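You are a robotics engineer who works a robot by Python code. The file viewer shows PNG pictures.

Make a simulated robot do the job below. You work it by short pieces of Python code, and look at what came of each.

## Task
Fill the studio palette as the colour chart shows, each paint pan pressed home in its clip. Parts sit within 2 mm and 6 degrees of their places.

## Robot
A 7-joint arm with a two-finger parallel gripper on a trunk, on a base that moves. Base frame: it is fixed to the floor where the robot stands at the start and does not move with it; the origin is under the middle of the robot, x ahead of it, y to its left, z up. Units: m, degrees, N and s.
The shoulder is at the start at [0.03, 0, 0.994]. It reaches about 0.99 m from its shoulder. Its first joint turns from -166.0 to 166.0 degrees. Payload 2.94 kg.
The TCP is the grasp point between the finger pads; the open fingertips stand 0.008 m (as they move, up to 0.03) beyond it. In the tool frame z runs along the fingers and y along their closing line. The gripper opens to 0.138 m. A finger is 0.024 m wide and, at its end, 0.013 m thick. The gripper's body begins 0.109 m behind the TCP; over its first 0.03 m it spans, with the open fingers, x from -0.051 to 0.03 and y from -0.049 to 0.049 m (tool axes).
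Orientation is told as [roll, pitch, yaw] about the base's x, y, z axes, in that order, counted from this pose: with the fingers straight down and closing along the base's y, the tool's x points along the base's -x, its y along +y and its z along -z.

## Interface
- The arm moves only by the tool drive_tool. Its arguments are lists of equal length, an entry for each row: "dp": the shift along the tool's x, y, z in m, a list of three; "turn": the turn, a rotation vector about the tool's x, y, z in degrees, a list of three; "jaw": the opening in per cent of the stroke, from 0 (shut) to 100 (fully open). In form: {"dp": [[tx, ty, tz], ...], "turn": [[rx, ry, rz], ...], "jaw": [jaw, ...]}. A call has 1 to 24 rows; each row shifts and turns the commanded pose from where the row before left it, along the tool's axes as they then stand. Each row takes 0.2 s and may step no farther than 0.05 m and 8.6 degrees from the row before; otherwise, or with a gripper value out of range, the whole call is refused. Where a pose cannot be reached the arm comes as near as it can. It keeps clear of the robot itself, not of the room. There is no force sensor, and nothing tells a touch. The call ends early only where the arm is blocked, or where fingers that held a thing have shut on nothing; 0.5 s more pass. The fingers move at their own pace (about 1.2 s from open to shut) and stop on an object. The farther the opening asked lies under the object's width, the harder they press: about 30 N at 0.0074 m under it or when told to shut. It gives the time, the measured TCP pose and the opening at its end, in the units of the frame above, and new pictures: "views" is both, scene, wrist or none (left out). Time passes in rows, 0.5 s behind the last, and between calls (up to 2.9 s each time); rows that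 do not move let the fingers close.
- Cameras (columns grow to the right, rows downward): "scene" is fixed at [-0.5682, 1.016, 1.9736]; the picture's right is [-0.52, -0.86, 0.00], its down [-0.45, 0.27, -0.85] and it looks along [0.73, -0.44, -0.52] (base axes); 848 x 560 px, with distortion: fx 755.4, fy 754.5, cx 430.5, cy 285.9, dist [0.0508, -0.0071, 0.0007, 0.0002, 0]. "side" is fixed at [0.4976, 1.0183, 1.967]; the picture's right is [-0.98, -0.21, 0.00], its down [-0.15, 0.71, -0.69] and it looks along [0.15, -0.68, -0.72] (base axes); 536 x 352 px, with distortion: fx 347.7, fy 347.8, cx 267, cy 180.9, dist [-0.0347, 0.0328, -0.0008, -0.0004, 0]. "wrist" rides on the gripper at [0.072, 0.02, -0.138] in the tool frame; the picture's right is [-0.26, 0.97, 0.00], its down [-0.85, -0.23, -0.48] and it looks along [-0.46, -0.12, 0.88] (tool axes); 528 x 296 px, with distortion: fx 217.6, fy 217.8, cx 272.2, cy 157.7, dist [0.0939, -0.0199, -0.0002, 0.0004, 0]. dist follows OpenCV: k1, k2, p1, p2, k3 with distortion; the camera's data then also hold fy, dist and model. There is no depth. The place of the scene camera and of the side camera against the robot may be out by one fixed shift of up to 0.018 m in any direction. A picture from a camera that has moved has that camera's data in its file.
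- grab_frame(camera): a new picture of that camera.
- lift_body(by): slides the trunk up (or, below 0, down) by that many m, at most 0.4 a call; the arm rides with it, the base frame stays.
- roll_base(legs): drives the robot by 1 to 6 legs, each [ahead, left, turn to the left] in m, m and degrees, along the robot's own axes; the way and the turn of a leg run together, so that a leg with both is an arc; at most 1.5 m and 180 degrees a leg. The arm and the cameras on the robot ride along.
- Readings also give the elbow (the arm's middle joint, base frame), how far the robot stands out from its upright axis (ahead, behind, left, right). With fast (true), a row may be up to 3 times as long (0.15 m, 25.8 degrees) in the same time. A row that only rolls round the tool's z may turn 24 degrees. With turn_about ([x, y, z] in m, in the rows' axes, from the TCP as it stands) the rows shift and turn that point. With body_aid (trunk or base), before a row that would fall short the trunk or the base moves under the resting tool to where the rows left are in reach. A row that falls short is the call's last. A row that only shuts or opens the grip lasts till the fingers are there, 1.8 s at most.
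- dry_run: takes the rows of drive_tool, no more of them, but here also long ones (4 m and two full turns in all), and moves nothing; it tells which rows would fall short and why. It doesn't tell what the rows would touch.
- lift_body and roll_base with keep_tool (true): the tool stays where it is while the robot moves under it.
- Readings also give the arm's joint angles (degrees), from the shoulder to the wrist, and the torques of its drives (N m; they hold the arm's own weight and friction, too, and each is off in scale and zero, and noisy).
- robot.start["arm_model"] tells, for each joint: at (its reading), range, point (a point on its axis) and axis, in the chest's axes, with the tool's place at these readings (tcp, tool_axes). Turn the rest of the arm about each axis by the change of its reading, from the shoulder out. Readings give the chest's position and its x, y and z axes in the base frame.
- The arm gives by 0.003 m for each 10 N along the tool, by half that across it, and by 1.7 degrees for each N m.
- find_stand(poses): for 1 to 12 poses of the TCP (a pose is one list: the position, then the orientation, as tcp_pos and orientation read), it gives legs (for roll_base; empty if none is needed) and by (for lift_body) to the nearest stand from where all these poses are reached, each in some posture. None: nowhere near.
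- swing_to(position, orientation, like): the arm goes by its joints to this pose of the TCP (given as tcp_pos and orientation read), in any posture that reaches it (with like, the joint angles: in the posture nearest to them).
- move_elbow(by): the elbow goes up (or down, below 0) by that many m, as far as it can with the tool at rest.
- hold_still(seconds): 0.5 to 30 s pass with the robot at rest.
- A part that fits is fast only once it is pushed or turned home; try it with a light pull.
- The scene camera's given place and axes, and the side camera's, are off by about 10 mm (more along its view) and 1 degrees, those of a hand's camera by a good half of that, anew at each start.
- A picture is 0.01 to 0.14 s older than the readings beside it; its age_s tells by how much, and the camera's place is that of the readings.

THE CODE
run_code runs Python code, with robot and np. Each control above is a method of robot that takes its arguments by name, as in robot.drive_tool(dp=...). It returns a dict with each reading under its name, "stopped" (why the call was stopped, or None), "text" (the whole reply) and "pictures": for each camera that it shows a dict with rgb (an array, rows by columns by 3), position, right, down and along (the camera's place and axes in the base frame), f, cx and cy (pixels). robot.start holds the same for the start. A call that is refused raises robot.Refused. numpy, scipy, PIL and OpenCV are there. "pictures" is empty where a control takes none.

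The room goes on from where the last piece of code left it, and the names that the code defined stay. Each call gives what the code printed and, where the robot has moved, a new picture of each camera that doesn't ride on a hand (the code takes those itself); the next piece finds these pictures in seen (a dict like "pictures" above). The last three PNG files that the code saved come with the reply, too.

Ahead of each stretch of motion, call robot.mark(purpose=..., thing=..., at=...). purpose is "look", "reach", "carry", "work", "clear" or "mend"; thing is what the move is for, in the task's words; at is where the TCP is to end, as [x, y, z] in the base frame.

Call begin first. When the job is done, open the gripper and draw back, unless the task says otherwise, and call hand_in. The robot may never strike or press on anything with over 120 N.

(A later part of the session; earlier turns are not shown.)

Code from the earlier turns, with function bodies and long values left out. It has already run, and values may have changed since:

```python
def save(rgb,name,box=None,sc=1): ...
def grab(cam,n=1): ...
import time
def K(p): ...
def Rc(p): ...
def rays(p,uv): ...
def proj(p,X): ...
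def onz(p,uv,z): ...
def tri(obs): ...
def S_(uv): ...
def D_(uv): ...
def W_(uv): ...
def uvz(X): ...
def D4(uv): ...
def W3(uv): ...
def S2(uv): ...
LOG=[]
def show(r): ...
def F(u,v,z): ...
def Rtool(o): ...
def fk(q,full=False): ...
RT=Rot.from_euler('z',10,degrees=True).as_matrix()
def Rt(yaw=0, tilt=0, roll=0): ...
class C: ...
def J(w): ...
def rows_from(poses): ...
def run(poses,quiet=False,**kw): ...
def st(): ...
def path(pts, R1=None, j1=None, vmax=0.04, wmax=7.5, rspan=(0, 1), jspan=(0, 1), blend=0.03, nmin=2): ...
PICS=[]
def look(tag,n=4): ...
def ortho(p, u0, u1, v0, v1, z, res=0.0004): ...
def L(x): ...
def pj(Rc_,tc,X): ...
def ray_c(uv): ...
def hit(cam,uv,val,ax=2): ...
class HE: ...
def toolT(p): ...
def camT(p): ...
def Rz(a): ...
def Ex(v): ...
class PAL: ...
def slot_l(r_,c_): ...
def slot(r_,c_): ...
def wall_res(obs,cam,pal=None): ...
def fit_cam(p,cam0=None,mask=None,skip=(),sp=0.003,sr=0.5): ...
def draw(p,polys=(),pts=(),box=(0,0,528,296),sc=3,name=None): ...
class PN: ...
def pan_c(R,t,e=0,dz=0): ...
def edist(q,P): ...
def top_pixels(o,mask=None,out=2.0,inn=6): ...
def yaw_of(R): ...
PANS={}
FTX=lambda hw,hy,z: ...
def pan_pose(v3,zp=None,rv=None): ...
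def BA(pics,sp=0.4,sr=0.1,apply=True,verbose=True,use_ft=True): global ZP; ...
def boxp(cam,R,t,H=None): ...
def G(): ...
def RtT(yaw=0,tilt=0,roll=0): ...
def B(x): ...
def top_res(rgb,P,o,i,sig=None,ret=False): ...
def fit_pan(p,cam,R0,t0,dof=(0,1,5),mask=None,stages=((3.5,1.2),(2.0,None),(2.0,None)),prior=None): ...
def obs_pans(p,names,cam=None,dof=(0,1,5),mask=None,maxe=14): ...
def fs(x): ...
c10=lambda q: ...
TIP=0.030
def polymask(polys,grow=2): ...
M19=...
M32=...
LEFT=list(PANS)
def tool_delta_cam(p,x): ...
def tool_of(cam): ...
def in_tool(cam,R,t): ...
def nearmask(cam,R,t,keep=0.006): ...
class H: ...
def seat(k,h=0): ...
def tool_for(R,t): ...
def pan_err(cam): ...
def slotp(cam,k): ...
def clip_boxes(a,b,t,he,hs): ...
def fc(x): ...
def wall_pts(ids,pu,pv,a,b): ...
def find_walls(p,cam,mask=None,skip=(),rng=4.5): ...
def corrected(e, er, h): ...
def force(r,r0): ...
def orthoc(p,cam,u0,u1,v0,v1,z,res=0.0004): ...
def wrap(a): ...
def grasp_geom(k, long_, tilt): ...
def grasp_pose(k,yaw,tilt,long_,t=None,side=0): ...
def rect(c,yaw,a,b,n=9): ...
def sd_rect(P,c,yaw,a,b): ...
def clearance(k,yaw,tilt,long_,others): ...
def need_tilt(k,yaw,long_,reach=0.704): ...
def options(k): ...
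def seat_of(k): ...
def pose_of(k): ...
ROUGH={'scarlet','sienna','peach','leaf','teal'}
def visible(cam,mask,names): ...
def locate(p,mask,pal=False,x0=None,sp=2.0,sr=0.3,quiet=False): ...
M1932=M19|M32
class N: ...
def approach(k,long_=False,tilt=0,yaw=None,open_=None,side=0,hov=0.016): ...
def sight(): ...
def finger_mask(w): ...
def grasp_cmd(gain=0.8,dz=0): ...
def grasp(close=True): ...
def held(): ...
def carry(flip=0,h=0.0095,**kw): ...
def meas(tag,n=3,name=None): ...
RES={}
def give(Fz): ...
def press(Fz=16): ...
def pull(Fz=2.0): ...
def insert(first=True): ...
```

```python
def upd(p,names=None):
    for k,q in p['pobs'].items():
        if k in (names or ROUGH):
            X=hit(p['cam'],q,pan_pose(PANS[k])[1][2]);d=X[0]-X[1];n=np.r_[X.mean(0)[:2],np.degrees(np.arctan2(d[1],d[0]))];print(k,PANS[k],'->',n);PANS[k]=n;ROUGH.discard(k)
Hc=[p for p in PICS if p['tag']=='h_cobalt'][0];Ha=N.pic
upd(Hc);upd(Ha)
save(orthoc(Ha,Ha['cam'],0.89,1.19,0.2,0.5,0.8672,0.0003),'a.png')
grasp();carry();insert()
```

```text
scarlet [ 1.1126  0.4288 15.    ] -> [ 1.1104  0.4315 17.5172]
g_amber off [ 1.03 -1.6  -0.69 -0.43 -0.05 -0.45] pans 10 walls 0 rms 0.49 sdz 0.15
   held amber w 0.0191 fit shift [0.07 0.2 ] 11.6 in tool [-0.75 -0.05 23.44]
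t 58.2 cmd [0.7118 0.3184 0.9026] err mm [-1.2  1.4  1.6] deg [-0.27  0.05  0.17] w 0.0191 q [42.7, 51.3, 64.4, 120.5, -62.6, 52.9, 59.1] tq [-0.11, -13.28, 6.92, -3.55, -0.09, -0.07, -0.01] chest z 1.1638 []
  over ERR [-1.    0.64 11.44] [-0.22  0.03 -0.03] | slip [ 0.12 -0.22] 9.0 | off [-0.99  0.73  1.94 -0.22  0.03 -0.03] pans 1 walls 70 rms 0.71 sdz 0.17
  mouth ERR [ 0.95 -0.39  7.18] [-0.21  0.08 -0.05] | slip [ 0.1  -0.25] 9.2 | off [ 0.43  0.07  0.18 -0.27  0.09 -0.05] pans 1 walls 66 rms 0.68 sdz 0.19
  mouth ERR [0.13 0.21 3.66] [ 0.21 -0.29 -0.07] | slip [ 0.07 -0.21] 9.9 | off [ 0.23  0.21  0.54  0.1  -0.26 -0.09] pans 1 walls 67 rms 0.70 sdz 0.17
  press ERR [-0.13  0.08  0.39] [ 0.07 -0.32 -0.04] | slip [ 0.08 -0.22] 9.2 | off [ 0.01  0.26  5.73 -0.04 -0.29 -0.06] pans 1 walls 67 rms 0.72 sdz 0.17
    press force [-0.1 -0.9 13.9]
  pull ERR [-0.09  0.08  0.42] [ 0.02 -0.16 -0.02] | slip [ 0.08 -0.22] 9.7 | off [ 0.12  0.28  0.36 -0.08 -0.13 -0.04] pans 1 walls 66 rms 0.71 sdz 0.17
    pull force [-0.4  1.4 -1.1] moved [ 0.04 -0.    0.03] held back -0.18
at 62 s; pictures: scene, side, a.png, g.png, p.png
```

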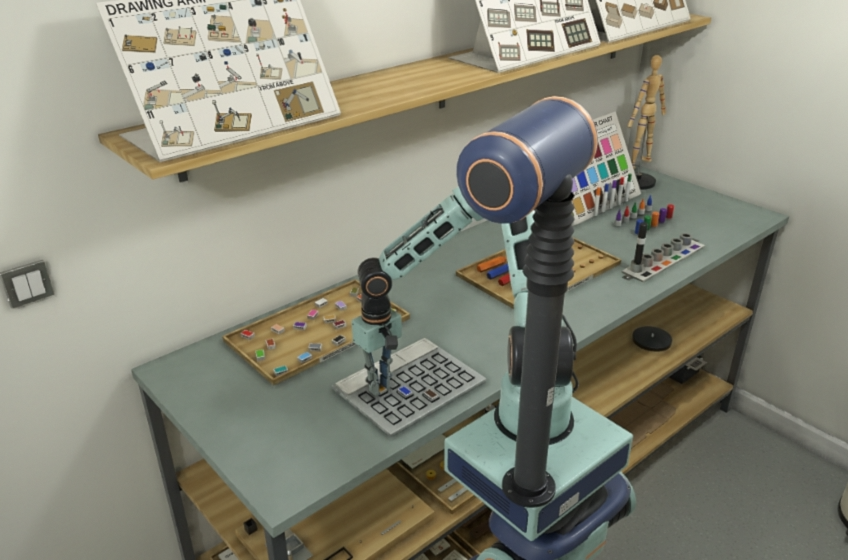

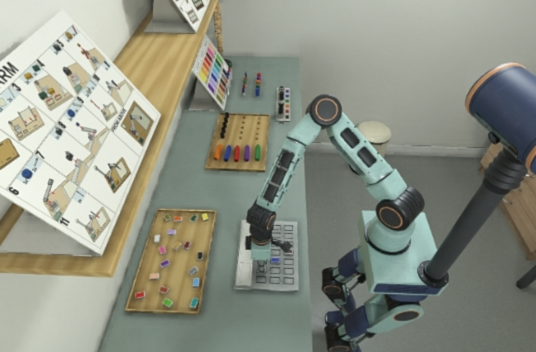

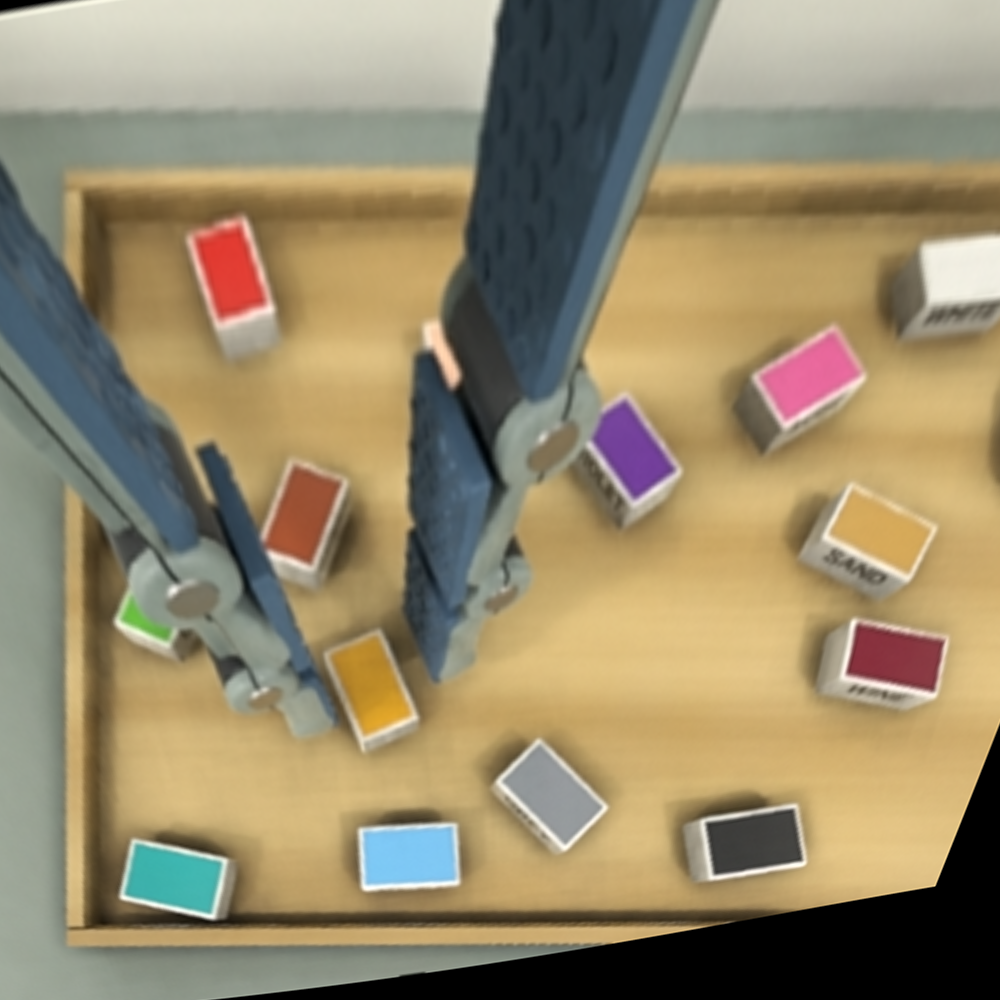

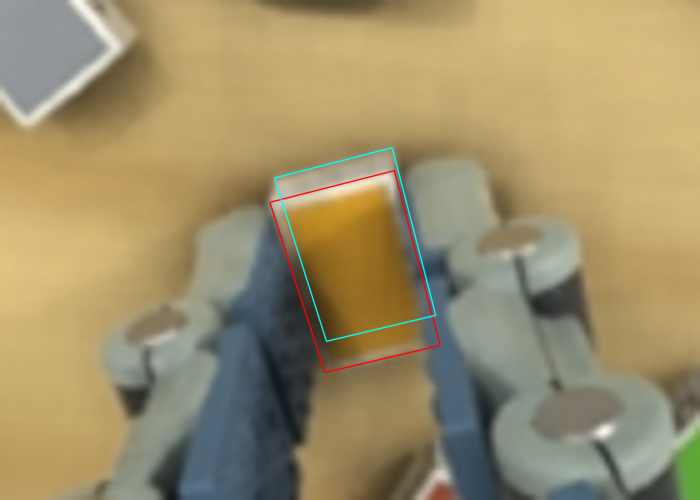

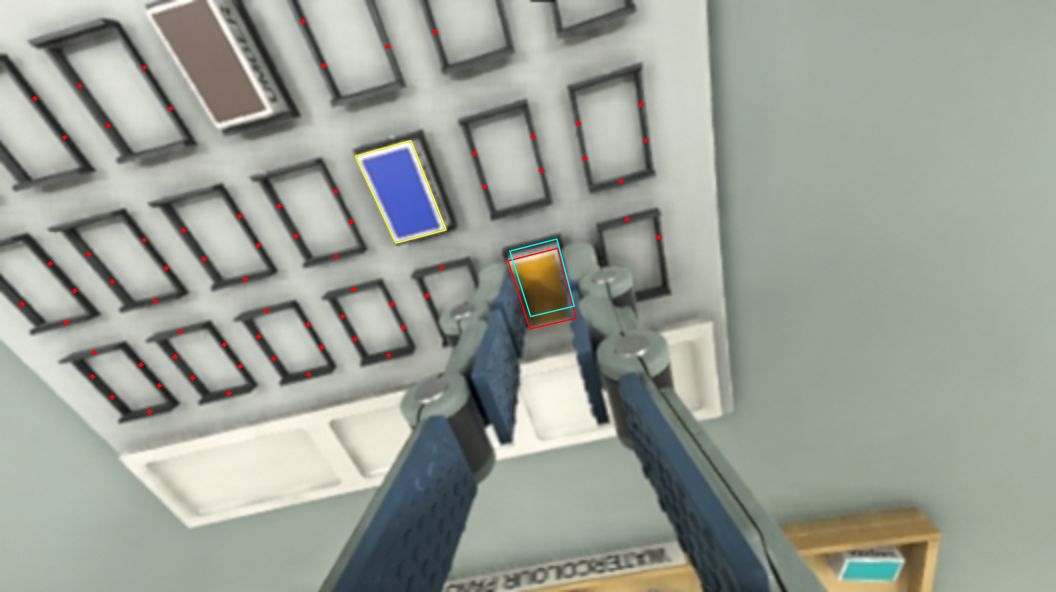

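```python
OFFP=np.array([0.25,0.0,0.35])
def pull(Fz=2.2):
    run(path([H.ps+[0,0,H.e1[2]/1000]+give(Fz)],vmax=0.005,nmin=1),quiet=True)
    e2,_=meas('pull',name='p.png');f2=force(C.r,H.rfree)
    lag=PICS[-1]['x'][2]-H.x[2]
    print('    pull force',np.round(f2,1),'moved',np.round(e2-H.e1,2),'held back',round(lag,2));RES[H.k]=(H.e1,e2,f2,lag)
    assert np.abs(e2-H.e1).max()<0.2,'came up'
press.__defaults__=(19,)
def insert(first=True,trust=0.15):
    e,er=H.e,H.er;r0=C.r
    for i in range(7):
        if e[2]<4.2 and abs(e[1])<0.55 and abs(er[2])<1:break
        if first and i==0:
            d=(1-trust)*(H.x-np.r_[OFFP,-0.1,-0.1,-0.05]);lever=toolT(PICS[-1])[0]@H.t*1000
            ee=e-d[:3]-np.cross(np.radians(d[3:]),lever);err=er-d[3:]
            h=3.3 if np.abs(e[:2]).max()<2.0 and trust<0.5 else 6.8
        else:
            ee=e*[.75,.75,1];err=er*(0.25 if np.abs(er).max()<0.6 else 0.7)
            h=max(6.6,e[2]-2.5) if e[2]>5.6 and (abs(e[0])>1.0 or abs(e[1])>1.8 or abs(er[2])>1.0) else (3.3 if e[2]>4.2 else 3.0)
        p_,R_=corrected(ee,err,h);run(path([p_],R_,vmax=0.005,nmin=1),quiet=True);e,er=meas('mouth')
        f=force(C.r,r0)
        if f[2]>3.5 or e[2]-h>1.0:print('    force',np.round(f,1))
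        assert not(f[2]>4.5 and e[2]-h>0.9) and np.abs(H.slip).max()<0.45,'caught on the clip'
    else: raise RuntimeError('no convergence')
    press()
pull()
for k,p in [('teal',Ha),('sienna',Ha),('leaf',Ha),('peach',Hc)]:
    R,t=pan_pose(PANS[k])
    for i in range(2): R,t,x,e,col=fit_pan(p,p['cam'],R,t,mask=M1932,stages=((5,2),(3.5,1.2),(2.0,None)))
    print(k,PANS[k],t,yaw_of(R),e)
    if k!='leaf':PANS[k]=np.r_[t[:2],yaw_of(R)];ROUGH.discard(k)
print(options('grey'))
approach('grey',open_=0.0255,side=-0.0006)
```

```text
pull ERR [-0.08  0.06  0.4 ] [ 0.04 -0.14 -0.03] | slip [ 0.08 -0.23] 9.4 | off [ 0.14  0.25 -0.11 -0.06 -0.12 -0.05] pans 1 walls 66 rms 0.73 sdz 0.18
    pull force [-0.8  1.3 -0.2] moved [ 0.05 -0.02  0.01] held back -0.65
teal [ 0.9263  0.4492 79.1504] [0.9266 0.4488 0.865 ] 77.75327121337301 6.943993969578375
sienna [  1.0351   0.4081 -22.    ] [1.0367 0.4098 0.8652] -20.504633230283122 4.757021924899088
leaf [  1.0139   0.4529 -24.3818] [1.0124 0.452  0.8651] -29.01396032266207 10.7126383221577
peach [1.0814 0.3589 7.    ] [1.0823 0.3614 0.8653] 10.106952934076276 5.69184380592354
[('short', 45, 0.0, [('sky', 4.5), ('black', 25.2)]), ('long', -45, 0.0, [('sky', 14.4), ('front', 12.7)])]
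t 65.5 cmd [0.9526 0.3337 0.9049] err mm [ 0.4 -0.8  2.1] deg [-0.32 -0.13 -0.03] w 0.0262 q [19.9, 75.5, 65.1, 58.8, -64.4, 77.4, -12.0] tq [-0.68, -22.68, 7.43, -3.65, -0.11, -0.12, 0.05] chest z 1.1633 []
h_grey off [-0.1  -3.2   0.59 -0.18 -0.04 -0.22] pans 8 walls 0 rms 0.50 sdz 0.13
   target grey [-0.29 -0.29 -0.39] 6.1 [106. 110. 111.]
at 65 s; pictures: scene, side, p.png, h.png
```

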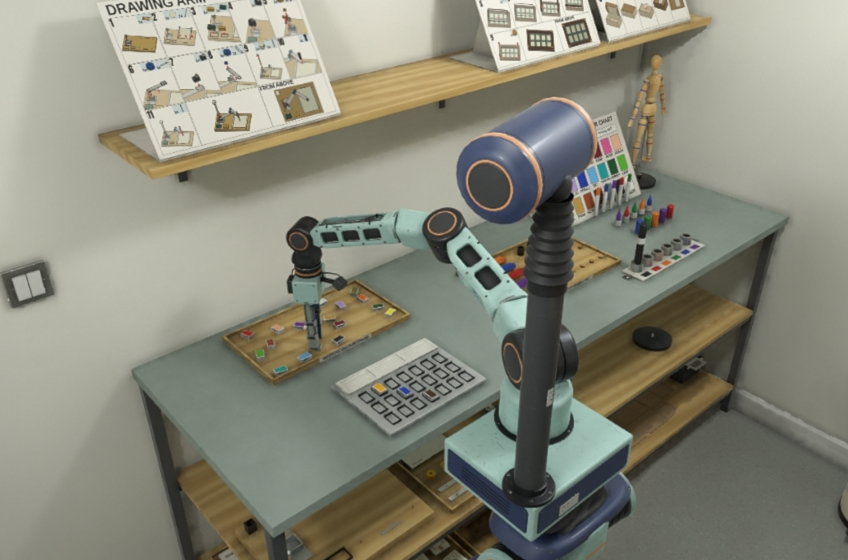

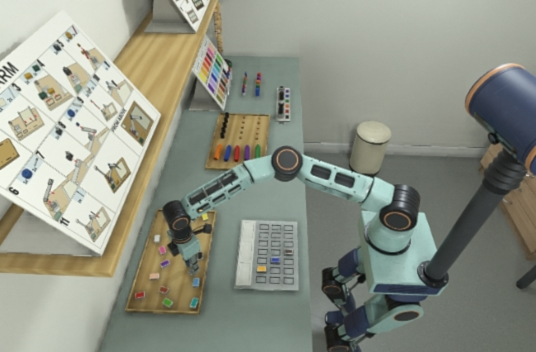

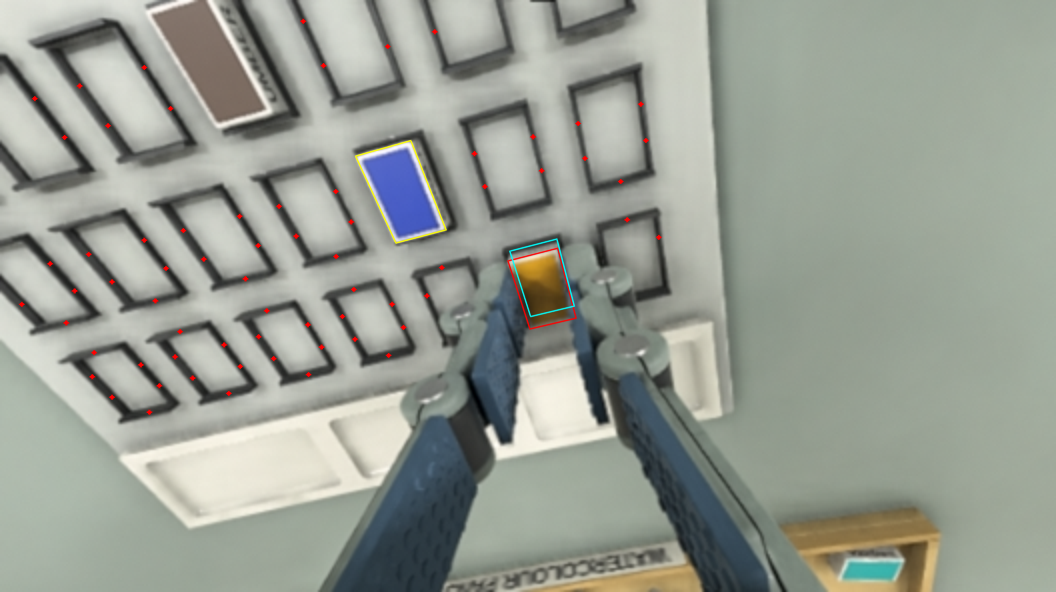

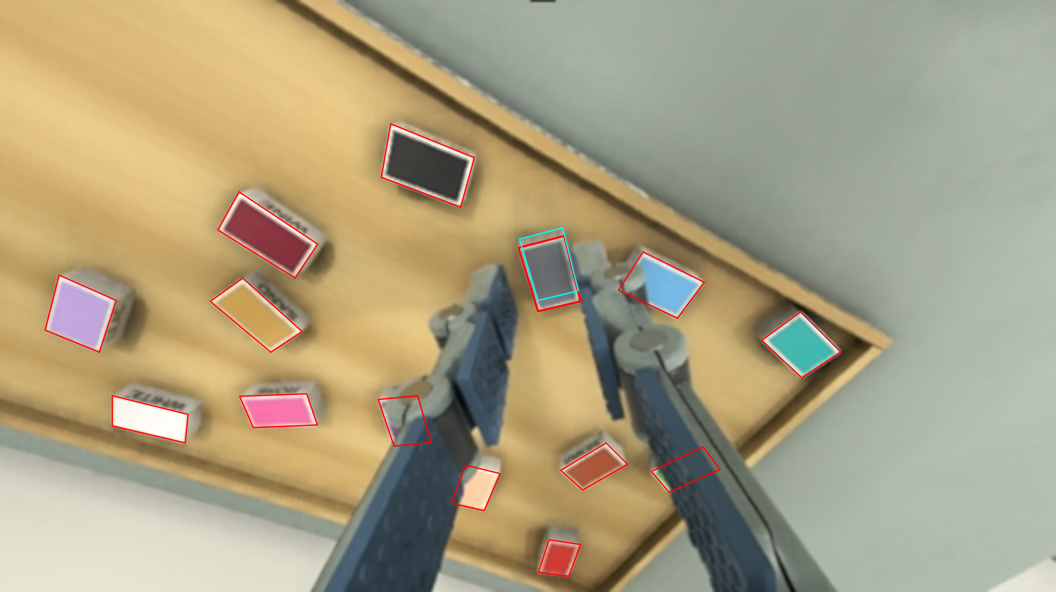

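```python
OFFT=np.array([0.8,-1.1,0.1,-0.25,0,-0.25])
def grasp_cmd(trust=0.2,dz=0):
    x=OFFT+trust*(N.pic['x']-OFFT);N.xe=x
    Q,g=grasp_pose(N.k,PANS[N.k][2]+wrap(yaw_of(N.R)-PANS[N.k][2])+N.dyaw,N.tilt,N.long,t=N.t,side=N.side)
    return B(g-x[:3]/1000+[0,0,dz]),B(Ex(-x[3:])@Q)
def side_err():
    Q,s_=tool_of(N.pic['cam']);return ((s_-N.t)@Q[:,1]-N.side)*1000
def grasp(tight=False,tol=0.9):
    trust=0.2
    if tight:
        dep=grasp_geom(N.k,N.long,N.tilt)[0]
        for dz in [0.0045,0.003]:
            p_,R_=grasp_cmd(trust,dep+dz);run(path([p_],R_,vmax=0.008,nmin=1),quiet=True);sight();trust=0.7
            print('   side err',round(side_err(),2))
            if abs(side_err())<tol:break
    p_,R_=grasp_cmd(trust)
    ps=path([p_],R_,vmax=0.012 if not tight else 0.008)
    run(ps+[(p_,R_,0)],quiet=True)
    held()
def held():
    k=N.k;LEFT.remove(k);w=C.r['width']
    H.mask=finger_mask(w)|M32 if N.long else M19
    p=look('g_'+k,3);cam=locate(p,H.mask,x0=N.xe,sp=0.7,sr=0.15)
    Q,s_=tool_of(cam)
    n=N.R[:,2];y=Q[:,1];n=n-y*(n@y);n/=np.linalg.norm(n);R=np.c_[np.cross(y,n),y,n]
    if N.long: R=R@Rz(90)
    t=N.t-y*((N.t-s_)@y+0.00022)
    R2,t2,x,e,col=fit_pan(p,cam,R,t,dof=(0,1),mask=H.mask)
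    t2=t2-0.7*y*((t2-t)@y)
    H.R,H.t=in_tool(cam,R,t2);H.k=k;H.flip=0;H.long=N.long;H.tilt=N.tilt;H.pic=p
    print('   held',k,'w',w,'fit shift',np.round(x,2),round(e,1),'in tool',np.round(H.t*1000,2),'corner depth',round((t2-s_-Q@[.012,0,TIP])@n*1000,2))
    draw(p,boxp(cam,R,t2),box=(200,90,340,190),sc=5,name='g.png')
    assert abs(w-(0.0303 if N.long else 0.0193))<0.0015 and np.abs(x).max()<0.8
grasp(True);carry();insert()
```

```text
h_grey off [ 0.37 -2.13  0.89 -0.35 -0.23 -0.09] pans 6 walls 0 rms 0.88 sdz 0.16
   target grey [-0.29 -0.2   0.11] 6.2 [105. 109. 110.]
   side err -0.52
g_grey off [ 0.54 -2.27  0.69 -0.25  0.12 -0.54] pans 7 walls 0 rms 0.61 sdz 0.13
   held grey w 0.0193 fit shift [ 0.17 -0.03] 7.2 in tool [-0.51 -0.23 23.84] corner depth 6.13
t 71.0 cmd [0.618  0.2072 0.9026] err mm [1.9 0.9 2.1] deg [ 0.13 -0.17  0.07] w 0.0193 q [69.1, 45.4, 68.6, 137.6, -66.9, 46.1, 50.2] tq [-0.31, -11.11, 6.04, -2.74, -0.06, -0.11, 0.03] chest z 1.1656 []
  over ERR [0.65 1.17 9.68] [ 0.07 -0.13 -0.16] | slip [ 0.08 -0.11] 9.1 | off [ 0.85  1.14  0.53  0.07 -0.13 -0.16] pans 2 walls 56 rms 0.58 sdz 0.10
  mouth ERR [ 0.25 -0.46  3.47] [ 0.06 -0.17 -0.14] | slip [ 0.06 -0.12] 9.6 | off [ 0.52 -0.32  0.55 -0.01 -0.28 -0.21] pans 2 walls 54 rms 0.61 sdz 0.10
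  press ERR [ 0.    0.1  -0.31] [-0.09 -0.14 -0.1 ] | slip [ 0.04 -0.14] 8.8 | off [ 0.42  0.03  5.94 -0.17 -0.25 -0.16] pans 2 walls 56 rms 0.63 sdz 0.10
    press force [-1.  -1.3 18.5]
  pull ERR [-0.02  0.06 -0.31] [-0.13 -0.14 -0.11] | slip [ 0.07 -0.13] 9.1 | off [ 0.39  0.01 -0.12 -0.2  -0.24 -0.18] pans 2 walls 56 rms 0.64 sdz 0.10
    pull force [ 1.6  1.3 -2. ] moved [-0.02 -0.04 -0.  ] held back -0.66
at 74 s; pictures: scene, side, h.png, g.png, p.png
```

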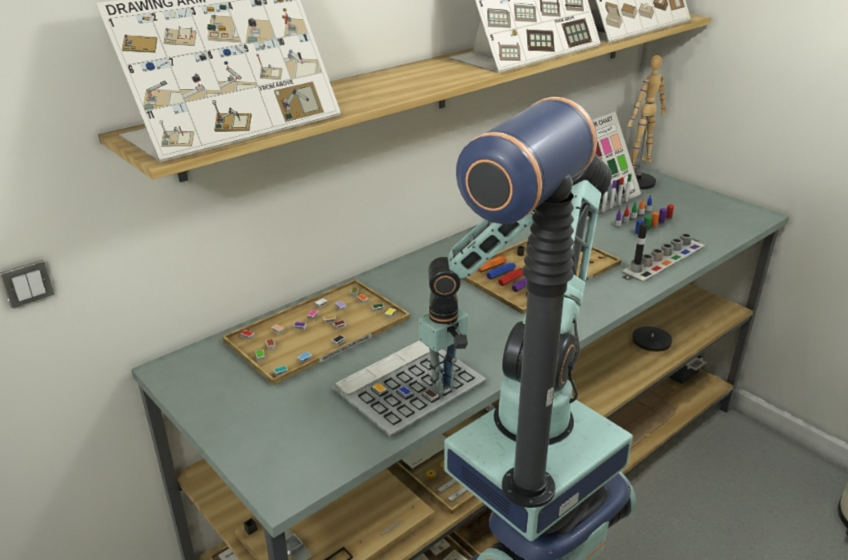

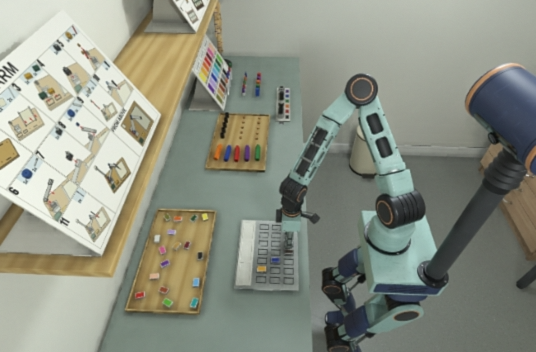

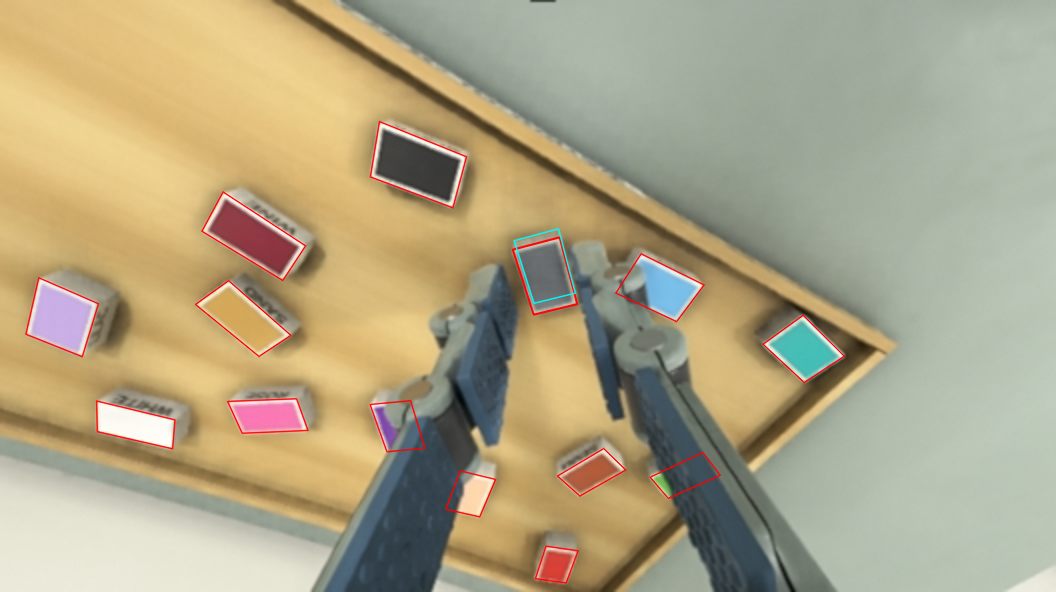

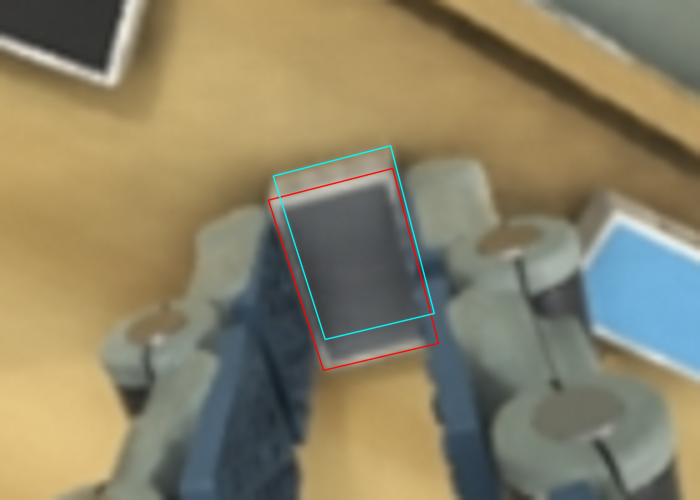

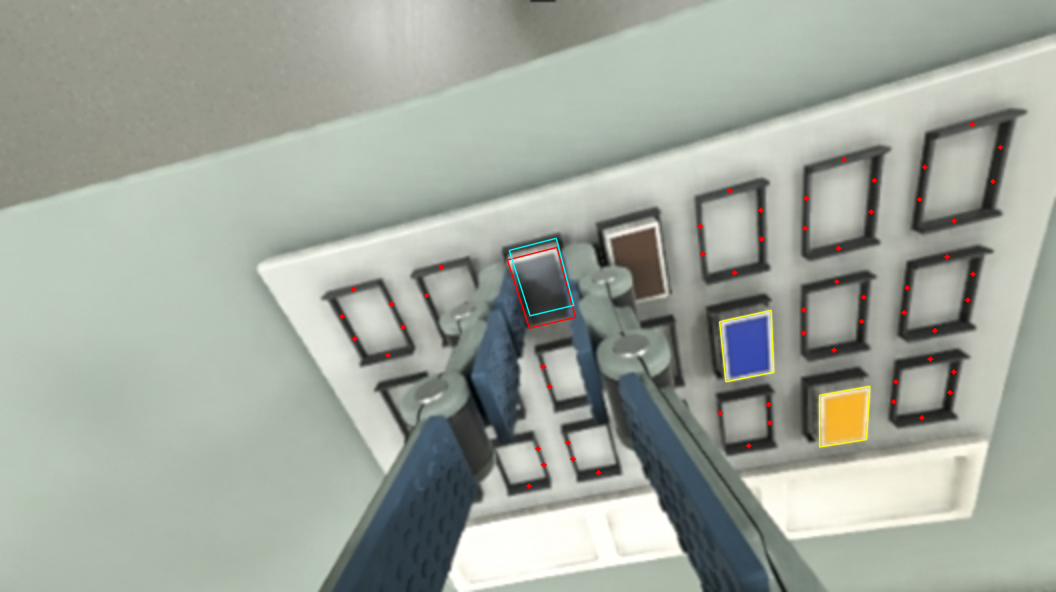

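```python
print('finger outer',hit((HE.R,HE.t),c10([(962,325),(975,360),(990,440),(395,465),(388,550)]),0.0115,0))
Hg=[p for p in PICS if p['tag']=='h_grey'][-1];print(Hg['w'],'front wall inner',hit(Ha['cam'],W_([(830,98),(600,60),(400,27)]),0.8672),hit(Hg['cam'],W_([(878,352),(500,135),(300,10)]),0.8672))
sel=[p for p in PICS if p['tag'].split('_')[0] in('pal1','pal2','tray1','h','g','over','mouth','p')]
for p in sel:
    if p['tag'] in('h_amber','g_amber','h_cobalt','g_cobalt'):
        for k in visible(p['cam'],finger_mask(p['w']),['teal','sienna','peach','leaf']):
            if k not in p['pobs']:
                R,t,x,e,col=fit_pan(p,p['cam'],*pan_pose(PANS[k]))
                if e<10:p['pobs'][k]=pj(*p['cam'],pan_c(R,t))
print(len(sel));t=time.time();BA(sel,sp=0.8,sr=0.15,apply=False);print(time.time()-t)
```

```text
finger outer [[ 0.0115  0.0222  0.0255]
 [ 0.0115  0.0224  0.0177]
 [ 0.0115  0.0218  0.0028]
 [ 0.0115 -0.0224  0.0263]
 [ 0.0115 -0.0206  0.0096]]
0.0262 front wall inner [[0.9119 0.4746 0.8672]
 [0.9102 0.397  0.8672]
 [0.911  0.3332 0.8672]] [[0.9118 0.4737 0.8672]
 [0.9134 0.2937 0.8672]
 [0.9137 0.2279 0.8672]]
25
HE [-4.219  -2.1219  6.8152 -0.4603  0.3066 -0.3682] sd [0.6086 0.3818 1.4181 0.0806 0.0732 0.0836]
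pal [665.0698 244.3029 860.1856   0.0768   0.0724   0.1634  47.0183  37.1221  16.3435  10.8813 865.3053] sd [0.6528 0.4013 1.5475 0.0755 0.0648 0.078  0.1557 0.1218 0.0557 0.0368 1.4594]
ft [11.4442 69.5617  8.0094  1.0035]
('pal1', array([-0.32,  0.09, -0.33,  0.12,  0.04,  0.06]), np.float64(0.08), np.float64(0.1))
('pal2', array([ 0.52,  0.24, -0.89,  0.02,  0.25,  0.24]), np.float64(0.14), np.float64(0.08))
('tray1', array([-1.22,  1.18, -0.93,  0.04,  0.23,  0.09]), None, np.float64(0.07))
('h_umber', array([ 0.14,  1.11, -0.53,  0.05, -0.02,  0.2 ]), None, np.float64(0.08))
('g_umber', array([ 1.09, -0.16,  0.08,  0.01, -0.05, -0.02]), None, np.float64(0.08))
('p_umber', array([-0.54, -1.19,  0.18,  0.15, -0.02, -0.19]), np.float64(0.1), None)
('p_umber2', array([-0.76, -0.48,  0.58, -0.2 ,  0.05,  0.08]), np.float64(0.11), None)
('p_umber3', array([-0.64, -0.62,  0.09,  0.09, -0.19,  0.07]), np.float64(0.09), None)
('mouth', array([-0.2 , -0.05, -0.57, -0.03, -0.  ,  0.03]), np.float64(0.09), None)
('h_cobalt', array([-1.04, -1.07,  0.2 , -0.19,  0.05,  0.01]), None, np.float64(0.07))
('g_cobalt', array([ 1.38,  0.26, -0.3 ,  0.01, -0.01, -0.05]), None, np.float64(0.11))
('over_cobalt', array([-0.07, -0.1 , -1.38,  0.18, -0.15, -0.22]), np.float64(0.13), None)
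('mouth_cobalt', array([ 0.51,  0.35,  0.  , -0.1 ,  0.01,  0.05]), np.float64(0.13), None)
('mouth_cobalt', array([ 0.51,  0.35,  0.01, -0.1 ,  0.01,  0.05]), np.float64(0.13), None)
('mouth_cobalt', array([ 0.27, -0.12,  0.25, -0.07, -0.09, -0.06]), np.float64(0.14), None)
('h_amber', array([ 0.82,  0.68, -0.07,  0.08,  0.06, -0.15]), None, np.float64(0.06))
('g_amber', array([ 0.3 , -0.42, -0.42, -0.14, -0.01, -0.17]), None, np.float64(0.08))
('over_amber', array([-1.31,  0.89,  1.65, -0.09,  0.13,  0.08]), np.float64(0.14), None)
('mouth_amber', array([ 0.06,  0.25, -0.02, -0.12,  0.17,  0.07]), np.float64(0.13), None)
('mouth_amber', array([-0.07,  0.41,  0.19,  0.21, -0.13,  0.02]), np.float64(0.13), None)
('h_grey', array([-0.59, -2.1 ,  0.45,  0.01, -0.03,  0.01]), None, np.float64(0.09))
('h_grey', array([-0.08, -1.05,  0.79, -0.17, -0.17,  0.13]), None, np.float64(0.19))
('g_grey', array([ 0.07, -1.18,  0.45, -0.02,  0.1 , -0.31]), None, np.float64(0.12))
('over_grey', array([ 0.77,  1.01,  0.12,  0.17,  0.01, -0.1 ]), np.float64(0.09), None)
('mouth_grey', array([ 0.45, -0.45,  0.14,  0.09, -0.12, -0.14]), np.float64(0.09), None)
20.907822608947754
at 74 s; pictures: none, as the robot has not moved
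```

```python
OFFT=np.array([0.6,-1.4,0.2,-0.25,0,-0.25]);OFFP=np.array([0.35,0.0,0.4])
approach('black',long_=True)
```

```text
t 78.3 cmd [0.9378 0.2729 0.9069] err mm [1.6 1.8 1.6] deg [-0.21  0.34  0.09] w 0.0386 q [26.6, 72.2, 61.9, 64.3, -60.9, 74.6, 19.9] tq [-0.35, -22.24, 7.8, -4.1, -0.1, -0.07, 0.04] chest z 1.1647 []
h_black off [ 1.63 -0.07  0.52 -0.26  0.29 -0.12] pans 9 walls 0 rms 0.46 sdz 0.13
   target black [-0.05  0.03  0.08] 7.4 [51. 51. 49.]
at 78 s; pictures: scene, side, h.png
```

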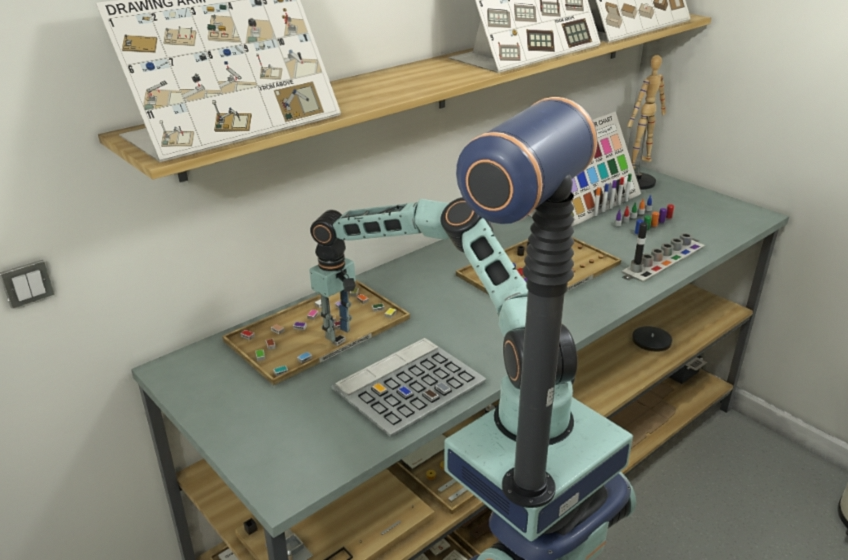

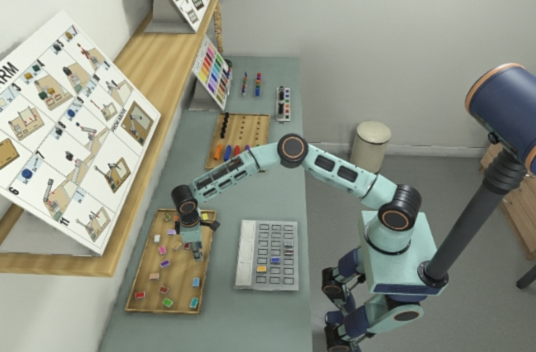

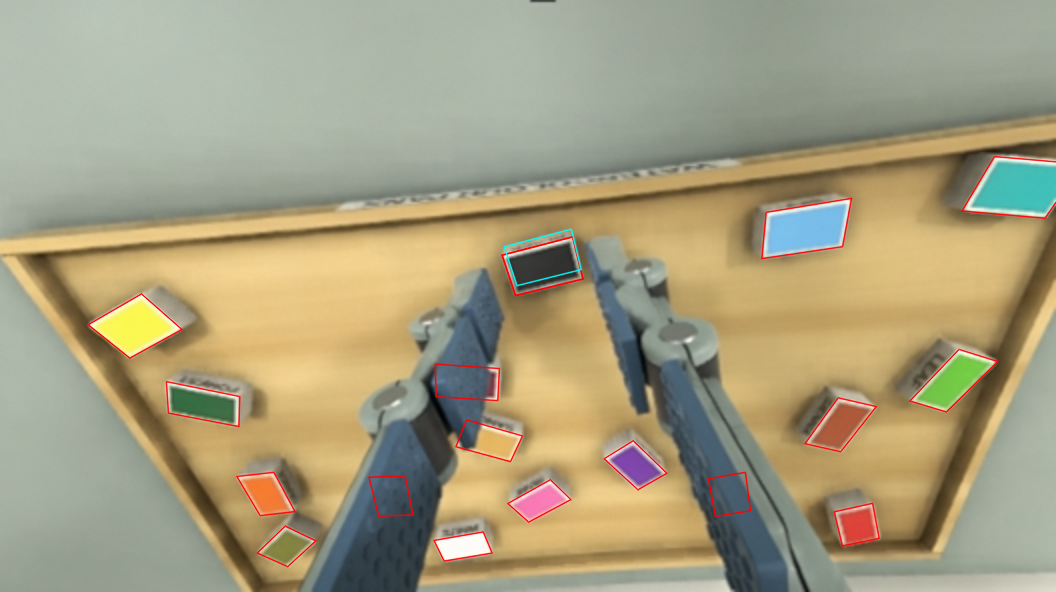

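```python
upd(N.pic)
def grasp_geom(k,long_,tilt):
    depth=0.0039 if long_ else 0.0062
    if tilt>0.5: depth=min(0.0044 if long_ else 0.0072,depth+0.012*np.sin(np.radians(tilt)))
    span=min(0.024*np.cos(np.radians(tilt)),depth/np.tan(np.radians(max(tilt,.01))))
    back=span/2 if tilt<=0.5 else min(span/2,span/2-depth*np.tan(np.radians(tilt))/2)-(0.001 if tilt>5 else 0)
    return depth,back
grasp();carry(flip=180);
```

```text
leaf [  1.0139   0.4529 -24.3818] -> [  1.0137   0.4525 -24.1752]
g_black off [ 0.89 -0.79 -0.06 -0.15 -0.15 -0.44] pans 7 walls 0 rms 0.39 sdz 0.10
   held black w 0.03 fit shift [ 0.18 -0.09] 9.5 in tool [ 0.15 -0.17 25.78] corner depth 4.27
t 83.4 cmd [0.6182 0.1699 0.9045] err mm [2.5 2.3 0.4] deg [ 0.11 -0.12 -0.03] w 0.03 q [80.6, 61.1, 78.9, 136.0, -75.8, 62.1, -41.0] tq [-0.93, -11.9, 7.53, -2.3, -0.03, -0.01, 0.04] chest z 1.1644 []
  over ERR [ 1.2  -0.14  9.28] [ 0.28  0.04 -0.05] | slip [ 0.35 -0.  ] 8.9 | off [ 1.57 -0.26  0.18  0.28  0.04 -0.05] pans 0 walls 56 rms 0.72 sdz 0.25
at 83 s; pictures: scene, side, g.png, p.png
```

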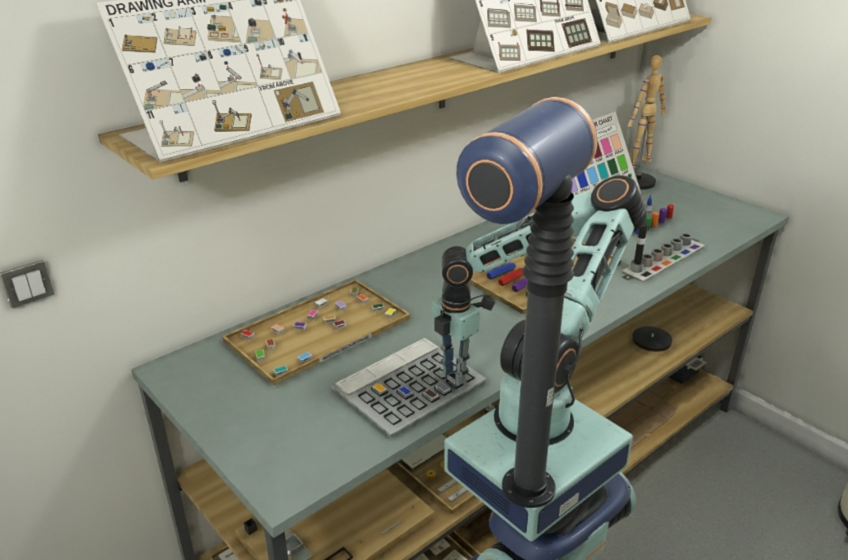

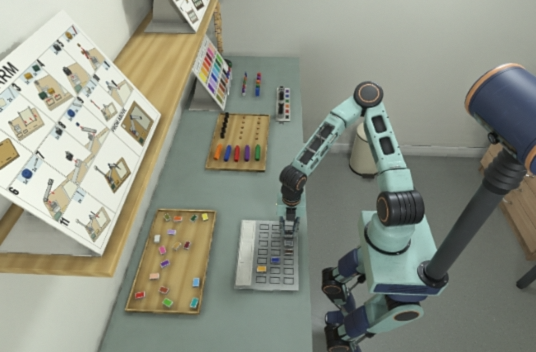

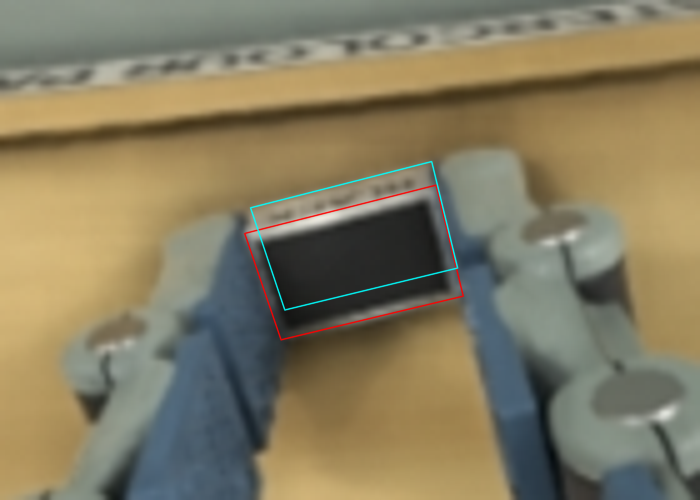

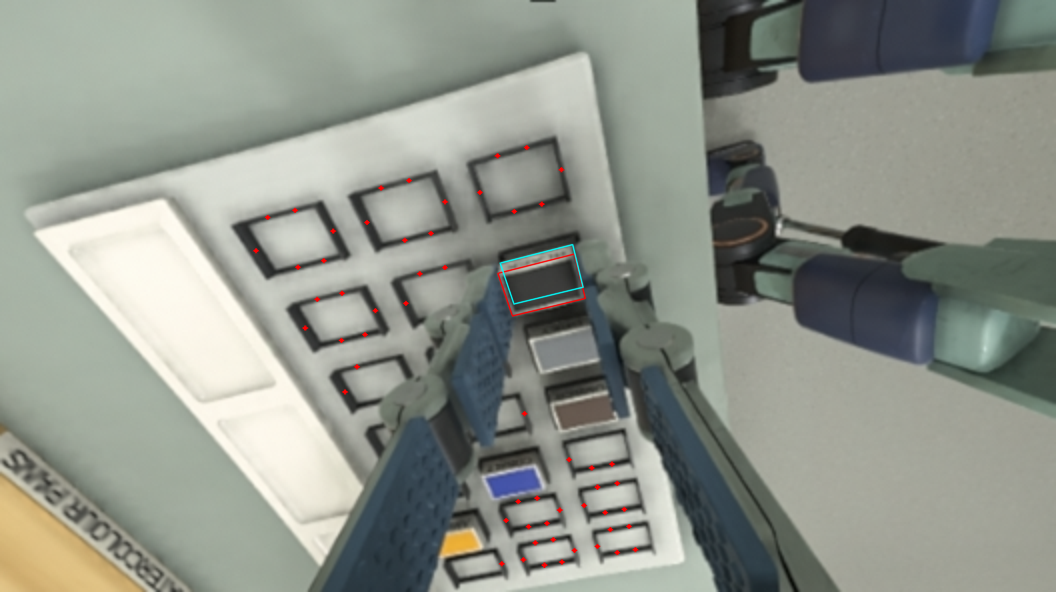

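```python
H.slip0=H.slip.copy()
def meas(tag,n=3,name=None):
    p=look(tag+'_'+H.k,n);x0=None
    if tag in('press','pull'):
        Q,s_=tool_for(*seat(H.k));x0=np.r_[(s_-toolT(p)[1])*1000,H.x[3:]]
    elif H.x is not None: x0=H.x
    cam=locate(p,H.mask,pal=True,x0=x0,quiet=True);e,er,R,t=pan_err(cam)
    if tag not in('press','pull'):H.x=p['x']
    x,ee=fit_pan(p,cam,R,t,dof=(0,1),mask=H.mask)[2:4]
    if tag=='over':H.slip0=x.copy()
    else:x=x-H.slip0
    print(' ',tag,'ERR',np.round(e,2),np.round(er,2),'| slip',np.round(x,2),round(ee,1),'|',p['info'])
    if name: draw(p,boxp(cam,R,t)+[(q,(255,255,0)) for q in p['sobs'].values()],pts=p['wobs'][:,1:3],sc=2,name=name)
    H.e,H.er,H.slip=e,er,x
    if tag=='over':assert np.abs(x).max()<0.6,'pan moved in hand'
    return e,er
insert(trust=0.5)
```

```text
mouth ERR [ 0.46 -0.82  7.57] [ 0.22  0.02 -0.12] | slip [-0.02  0.01] 8.9 | off [ 1.43 -1.04  1.07  0.31 -0.01 -0.17] pans 0 walls 52 rms 0.72 sdz 0.25
  mouth ERR [-0.59 -0.39  3.25] [ 0.2   0.05 -0.08] | slip [-0.01  0.01] 8.0 | off [ 0.74 -1.25  1.02  0.35  0.02 -0.16] pans 0 walls 51 rms 0.66 sdz 0.25
  press ERR [-0.43 -0.25  1.24] [-0.04  0.03 -0.09] | slip [-0.    0.02] 7.5 | off [ 0.6  -1.23  7.96  0.1   0.01 -0.17] pans 0 walls 52 rms 0.77 sdz 0.25
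    press force [-2.9 -1.6 19.3]
Traceback (most recent call last):
  File "code47", line 18, in <module>
    insert(trust=0.5)
    ~~~~~~^^^^^^^^^^^
  File "code42", line 26, in insert
    press()
    ~~~~~^^
  File "code37", line 23, in press
    assert abs(H.e1[2])<0.9 and np.abs(H.e1[:2]).max()<0.5,'not seated'
           ^^^^^^^^^^^^^^^^^^^^^^^^^^^^^^^^^^^^^^^^^^^^^^^
AssertionError: not seated
at 86 s; pictures: scene, side
```

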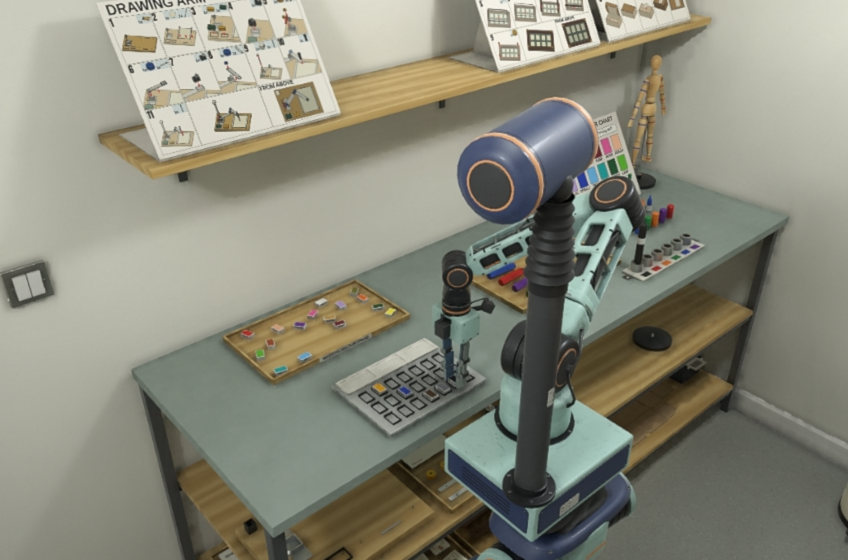

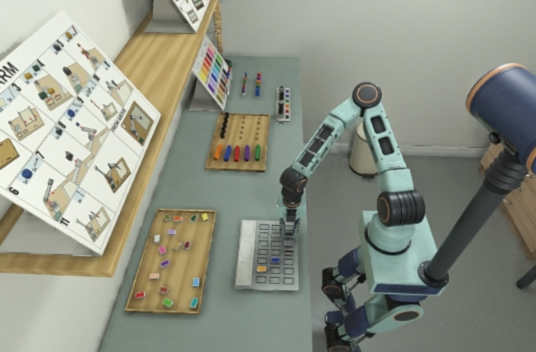

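```python
for k in ['cobalt','amber','grey','black']:
    d=[np.r_[(RT.T@p['tp']-tool_of(p['cam'])[1])*1000,(RT.T@(p['position']-p['tR']@HE.t0)-tool_of(p['cam'])[1])*1000] for p in PICS if p['tag'].endswith(k) and p['tag'][1]!='_']
    print(k,len(d),np.round(np.mean(d,0),2),np.round(np.std(d,0),2))
p=PICS[-1];e,er,R,t=pan_err(p['cam']);draw(p,box=(200,90,340,200),sc=9,name='a.png')
pull()
```

```text
cobalt 6 [ 0.78  0.68  0.62 -0.51 -0.55  2.31] [0.32 0.4  0.71 0.51 0.31 0.31]
amber 6 [ 0.65  1.02 -0.22 -0.69 -0.03  2.32] [0.77 0.22 0.12 0.47 0.59 0.32]
grey 4 [ 1.05  0.55  0.34  0.15 -0.19  2.31] [0.29 0.56 0.74 0.23 0.32 0.39]
black 4 [0.31 2.42 0.6  0.27 1.39 2.93] [0.6  0.39 0.39 0.84 0.56 0.37]
  pull ERR [-0.01  0.28  1.33] [ 0.04  0.11 -0.1 ] | slip [-0.01  0.03] 8.4 | off [ 1.05 -0.74  0.45  0.18  0.08 -0.19] pans 0 walls 49 rms 0.71 sdz 0.25
    pull force [-1.3 -0.2 -0.5] moved [0.42 0.53 0.09] held back -0.57
Traceback (most recent call last):
  File "code48", line 6, in <module>
    pull()
    ~~~~^^
  File "code42", line 8, in pull
    assert np.abs(e2-H.e1).max()<0.2,'came up'
           ^^^^^^^^^^^^^^^^^^^^^^^^^
AssertionError: came up
at 87 s; pictures: scene, side, a.png, p.png
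```

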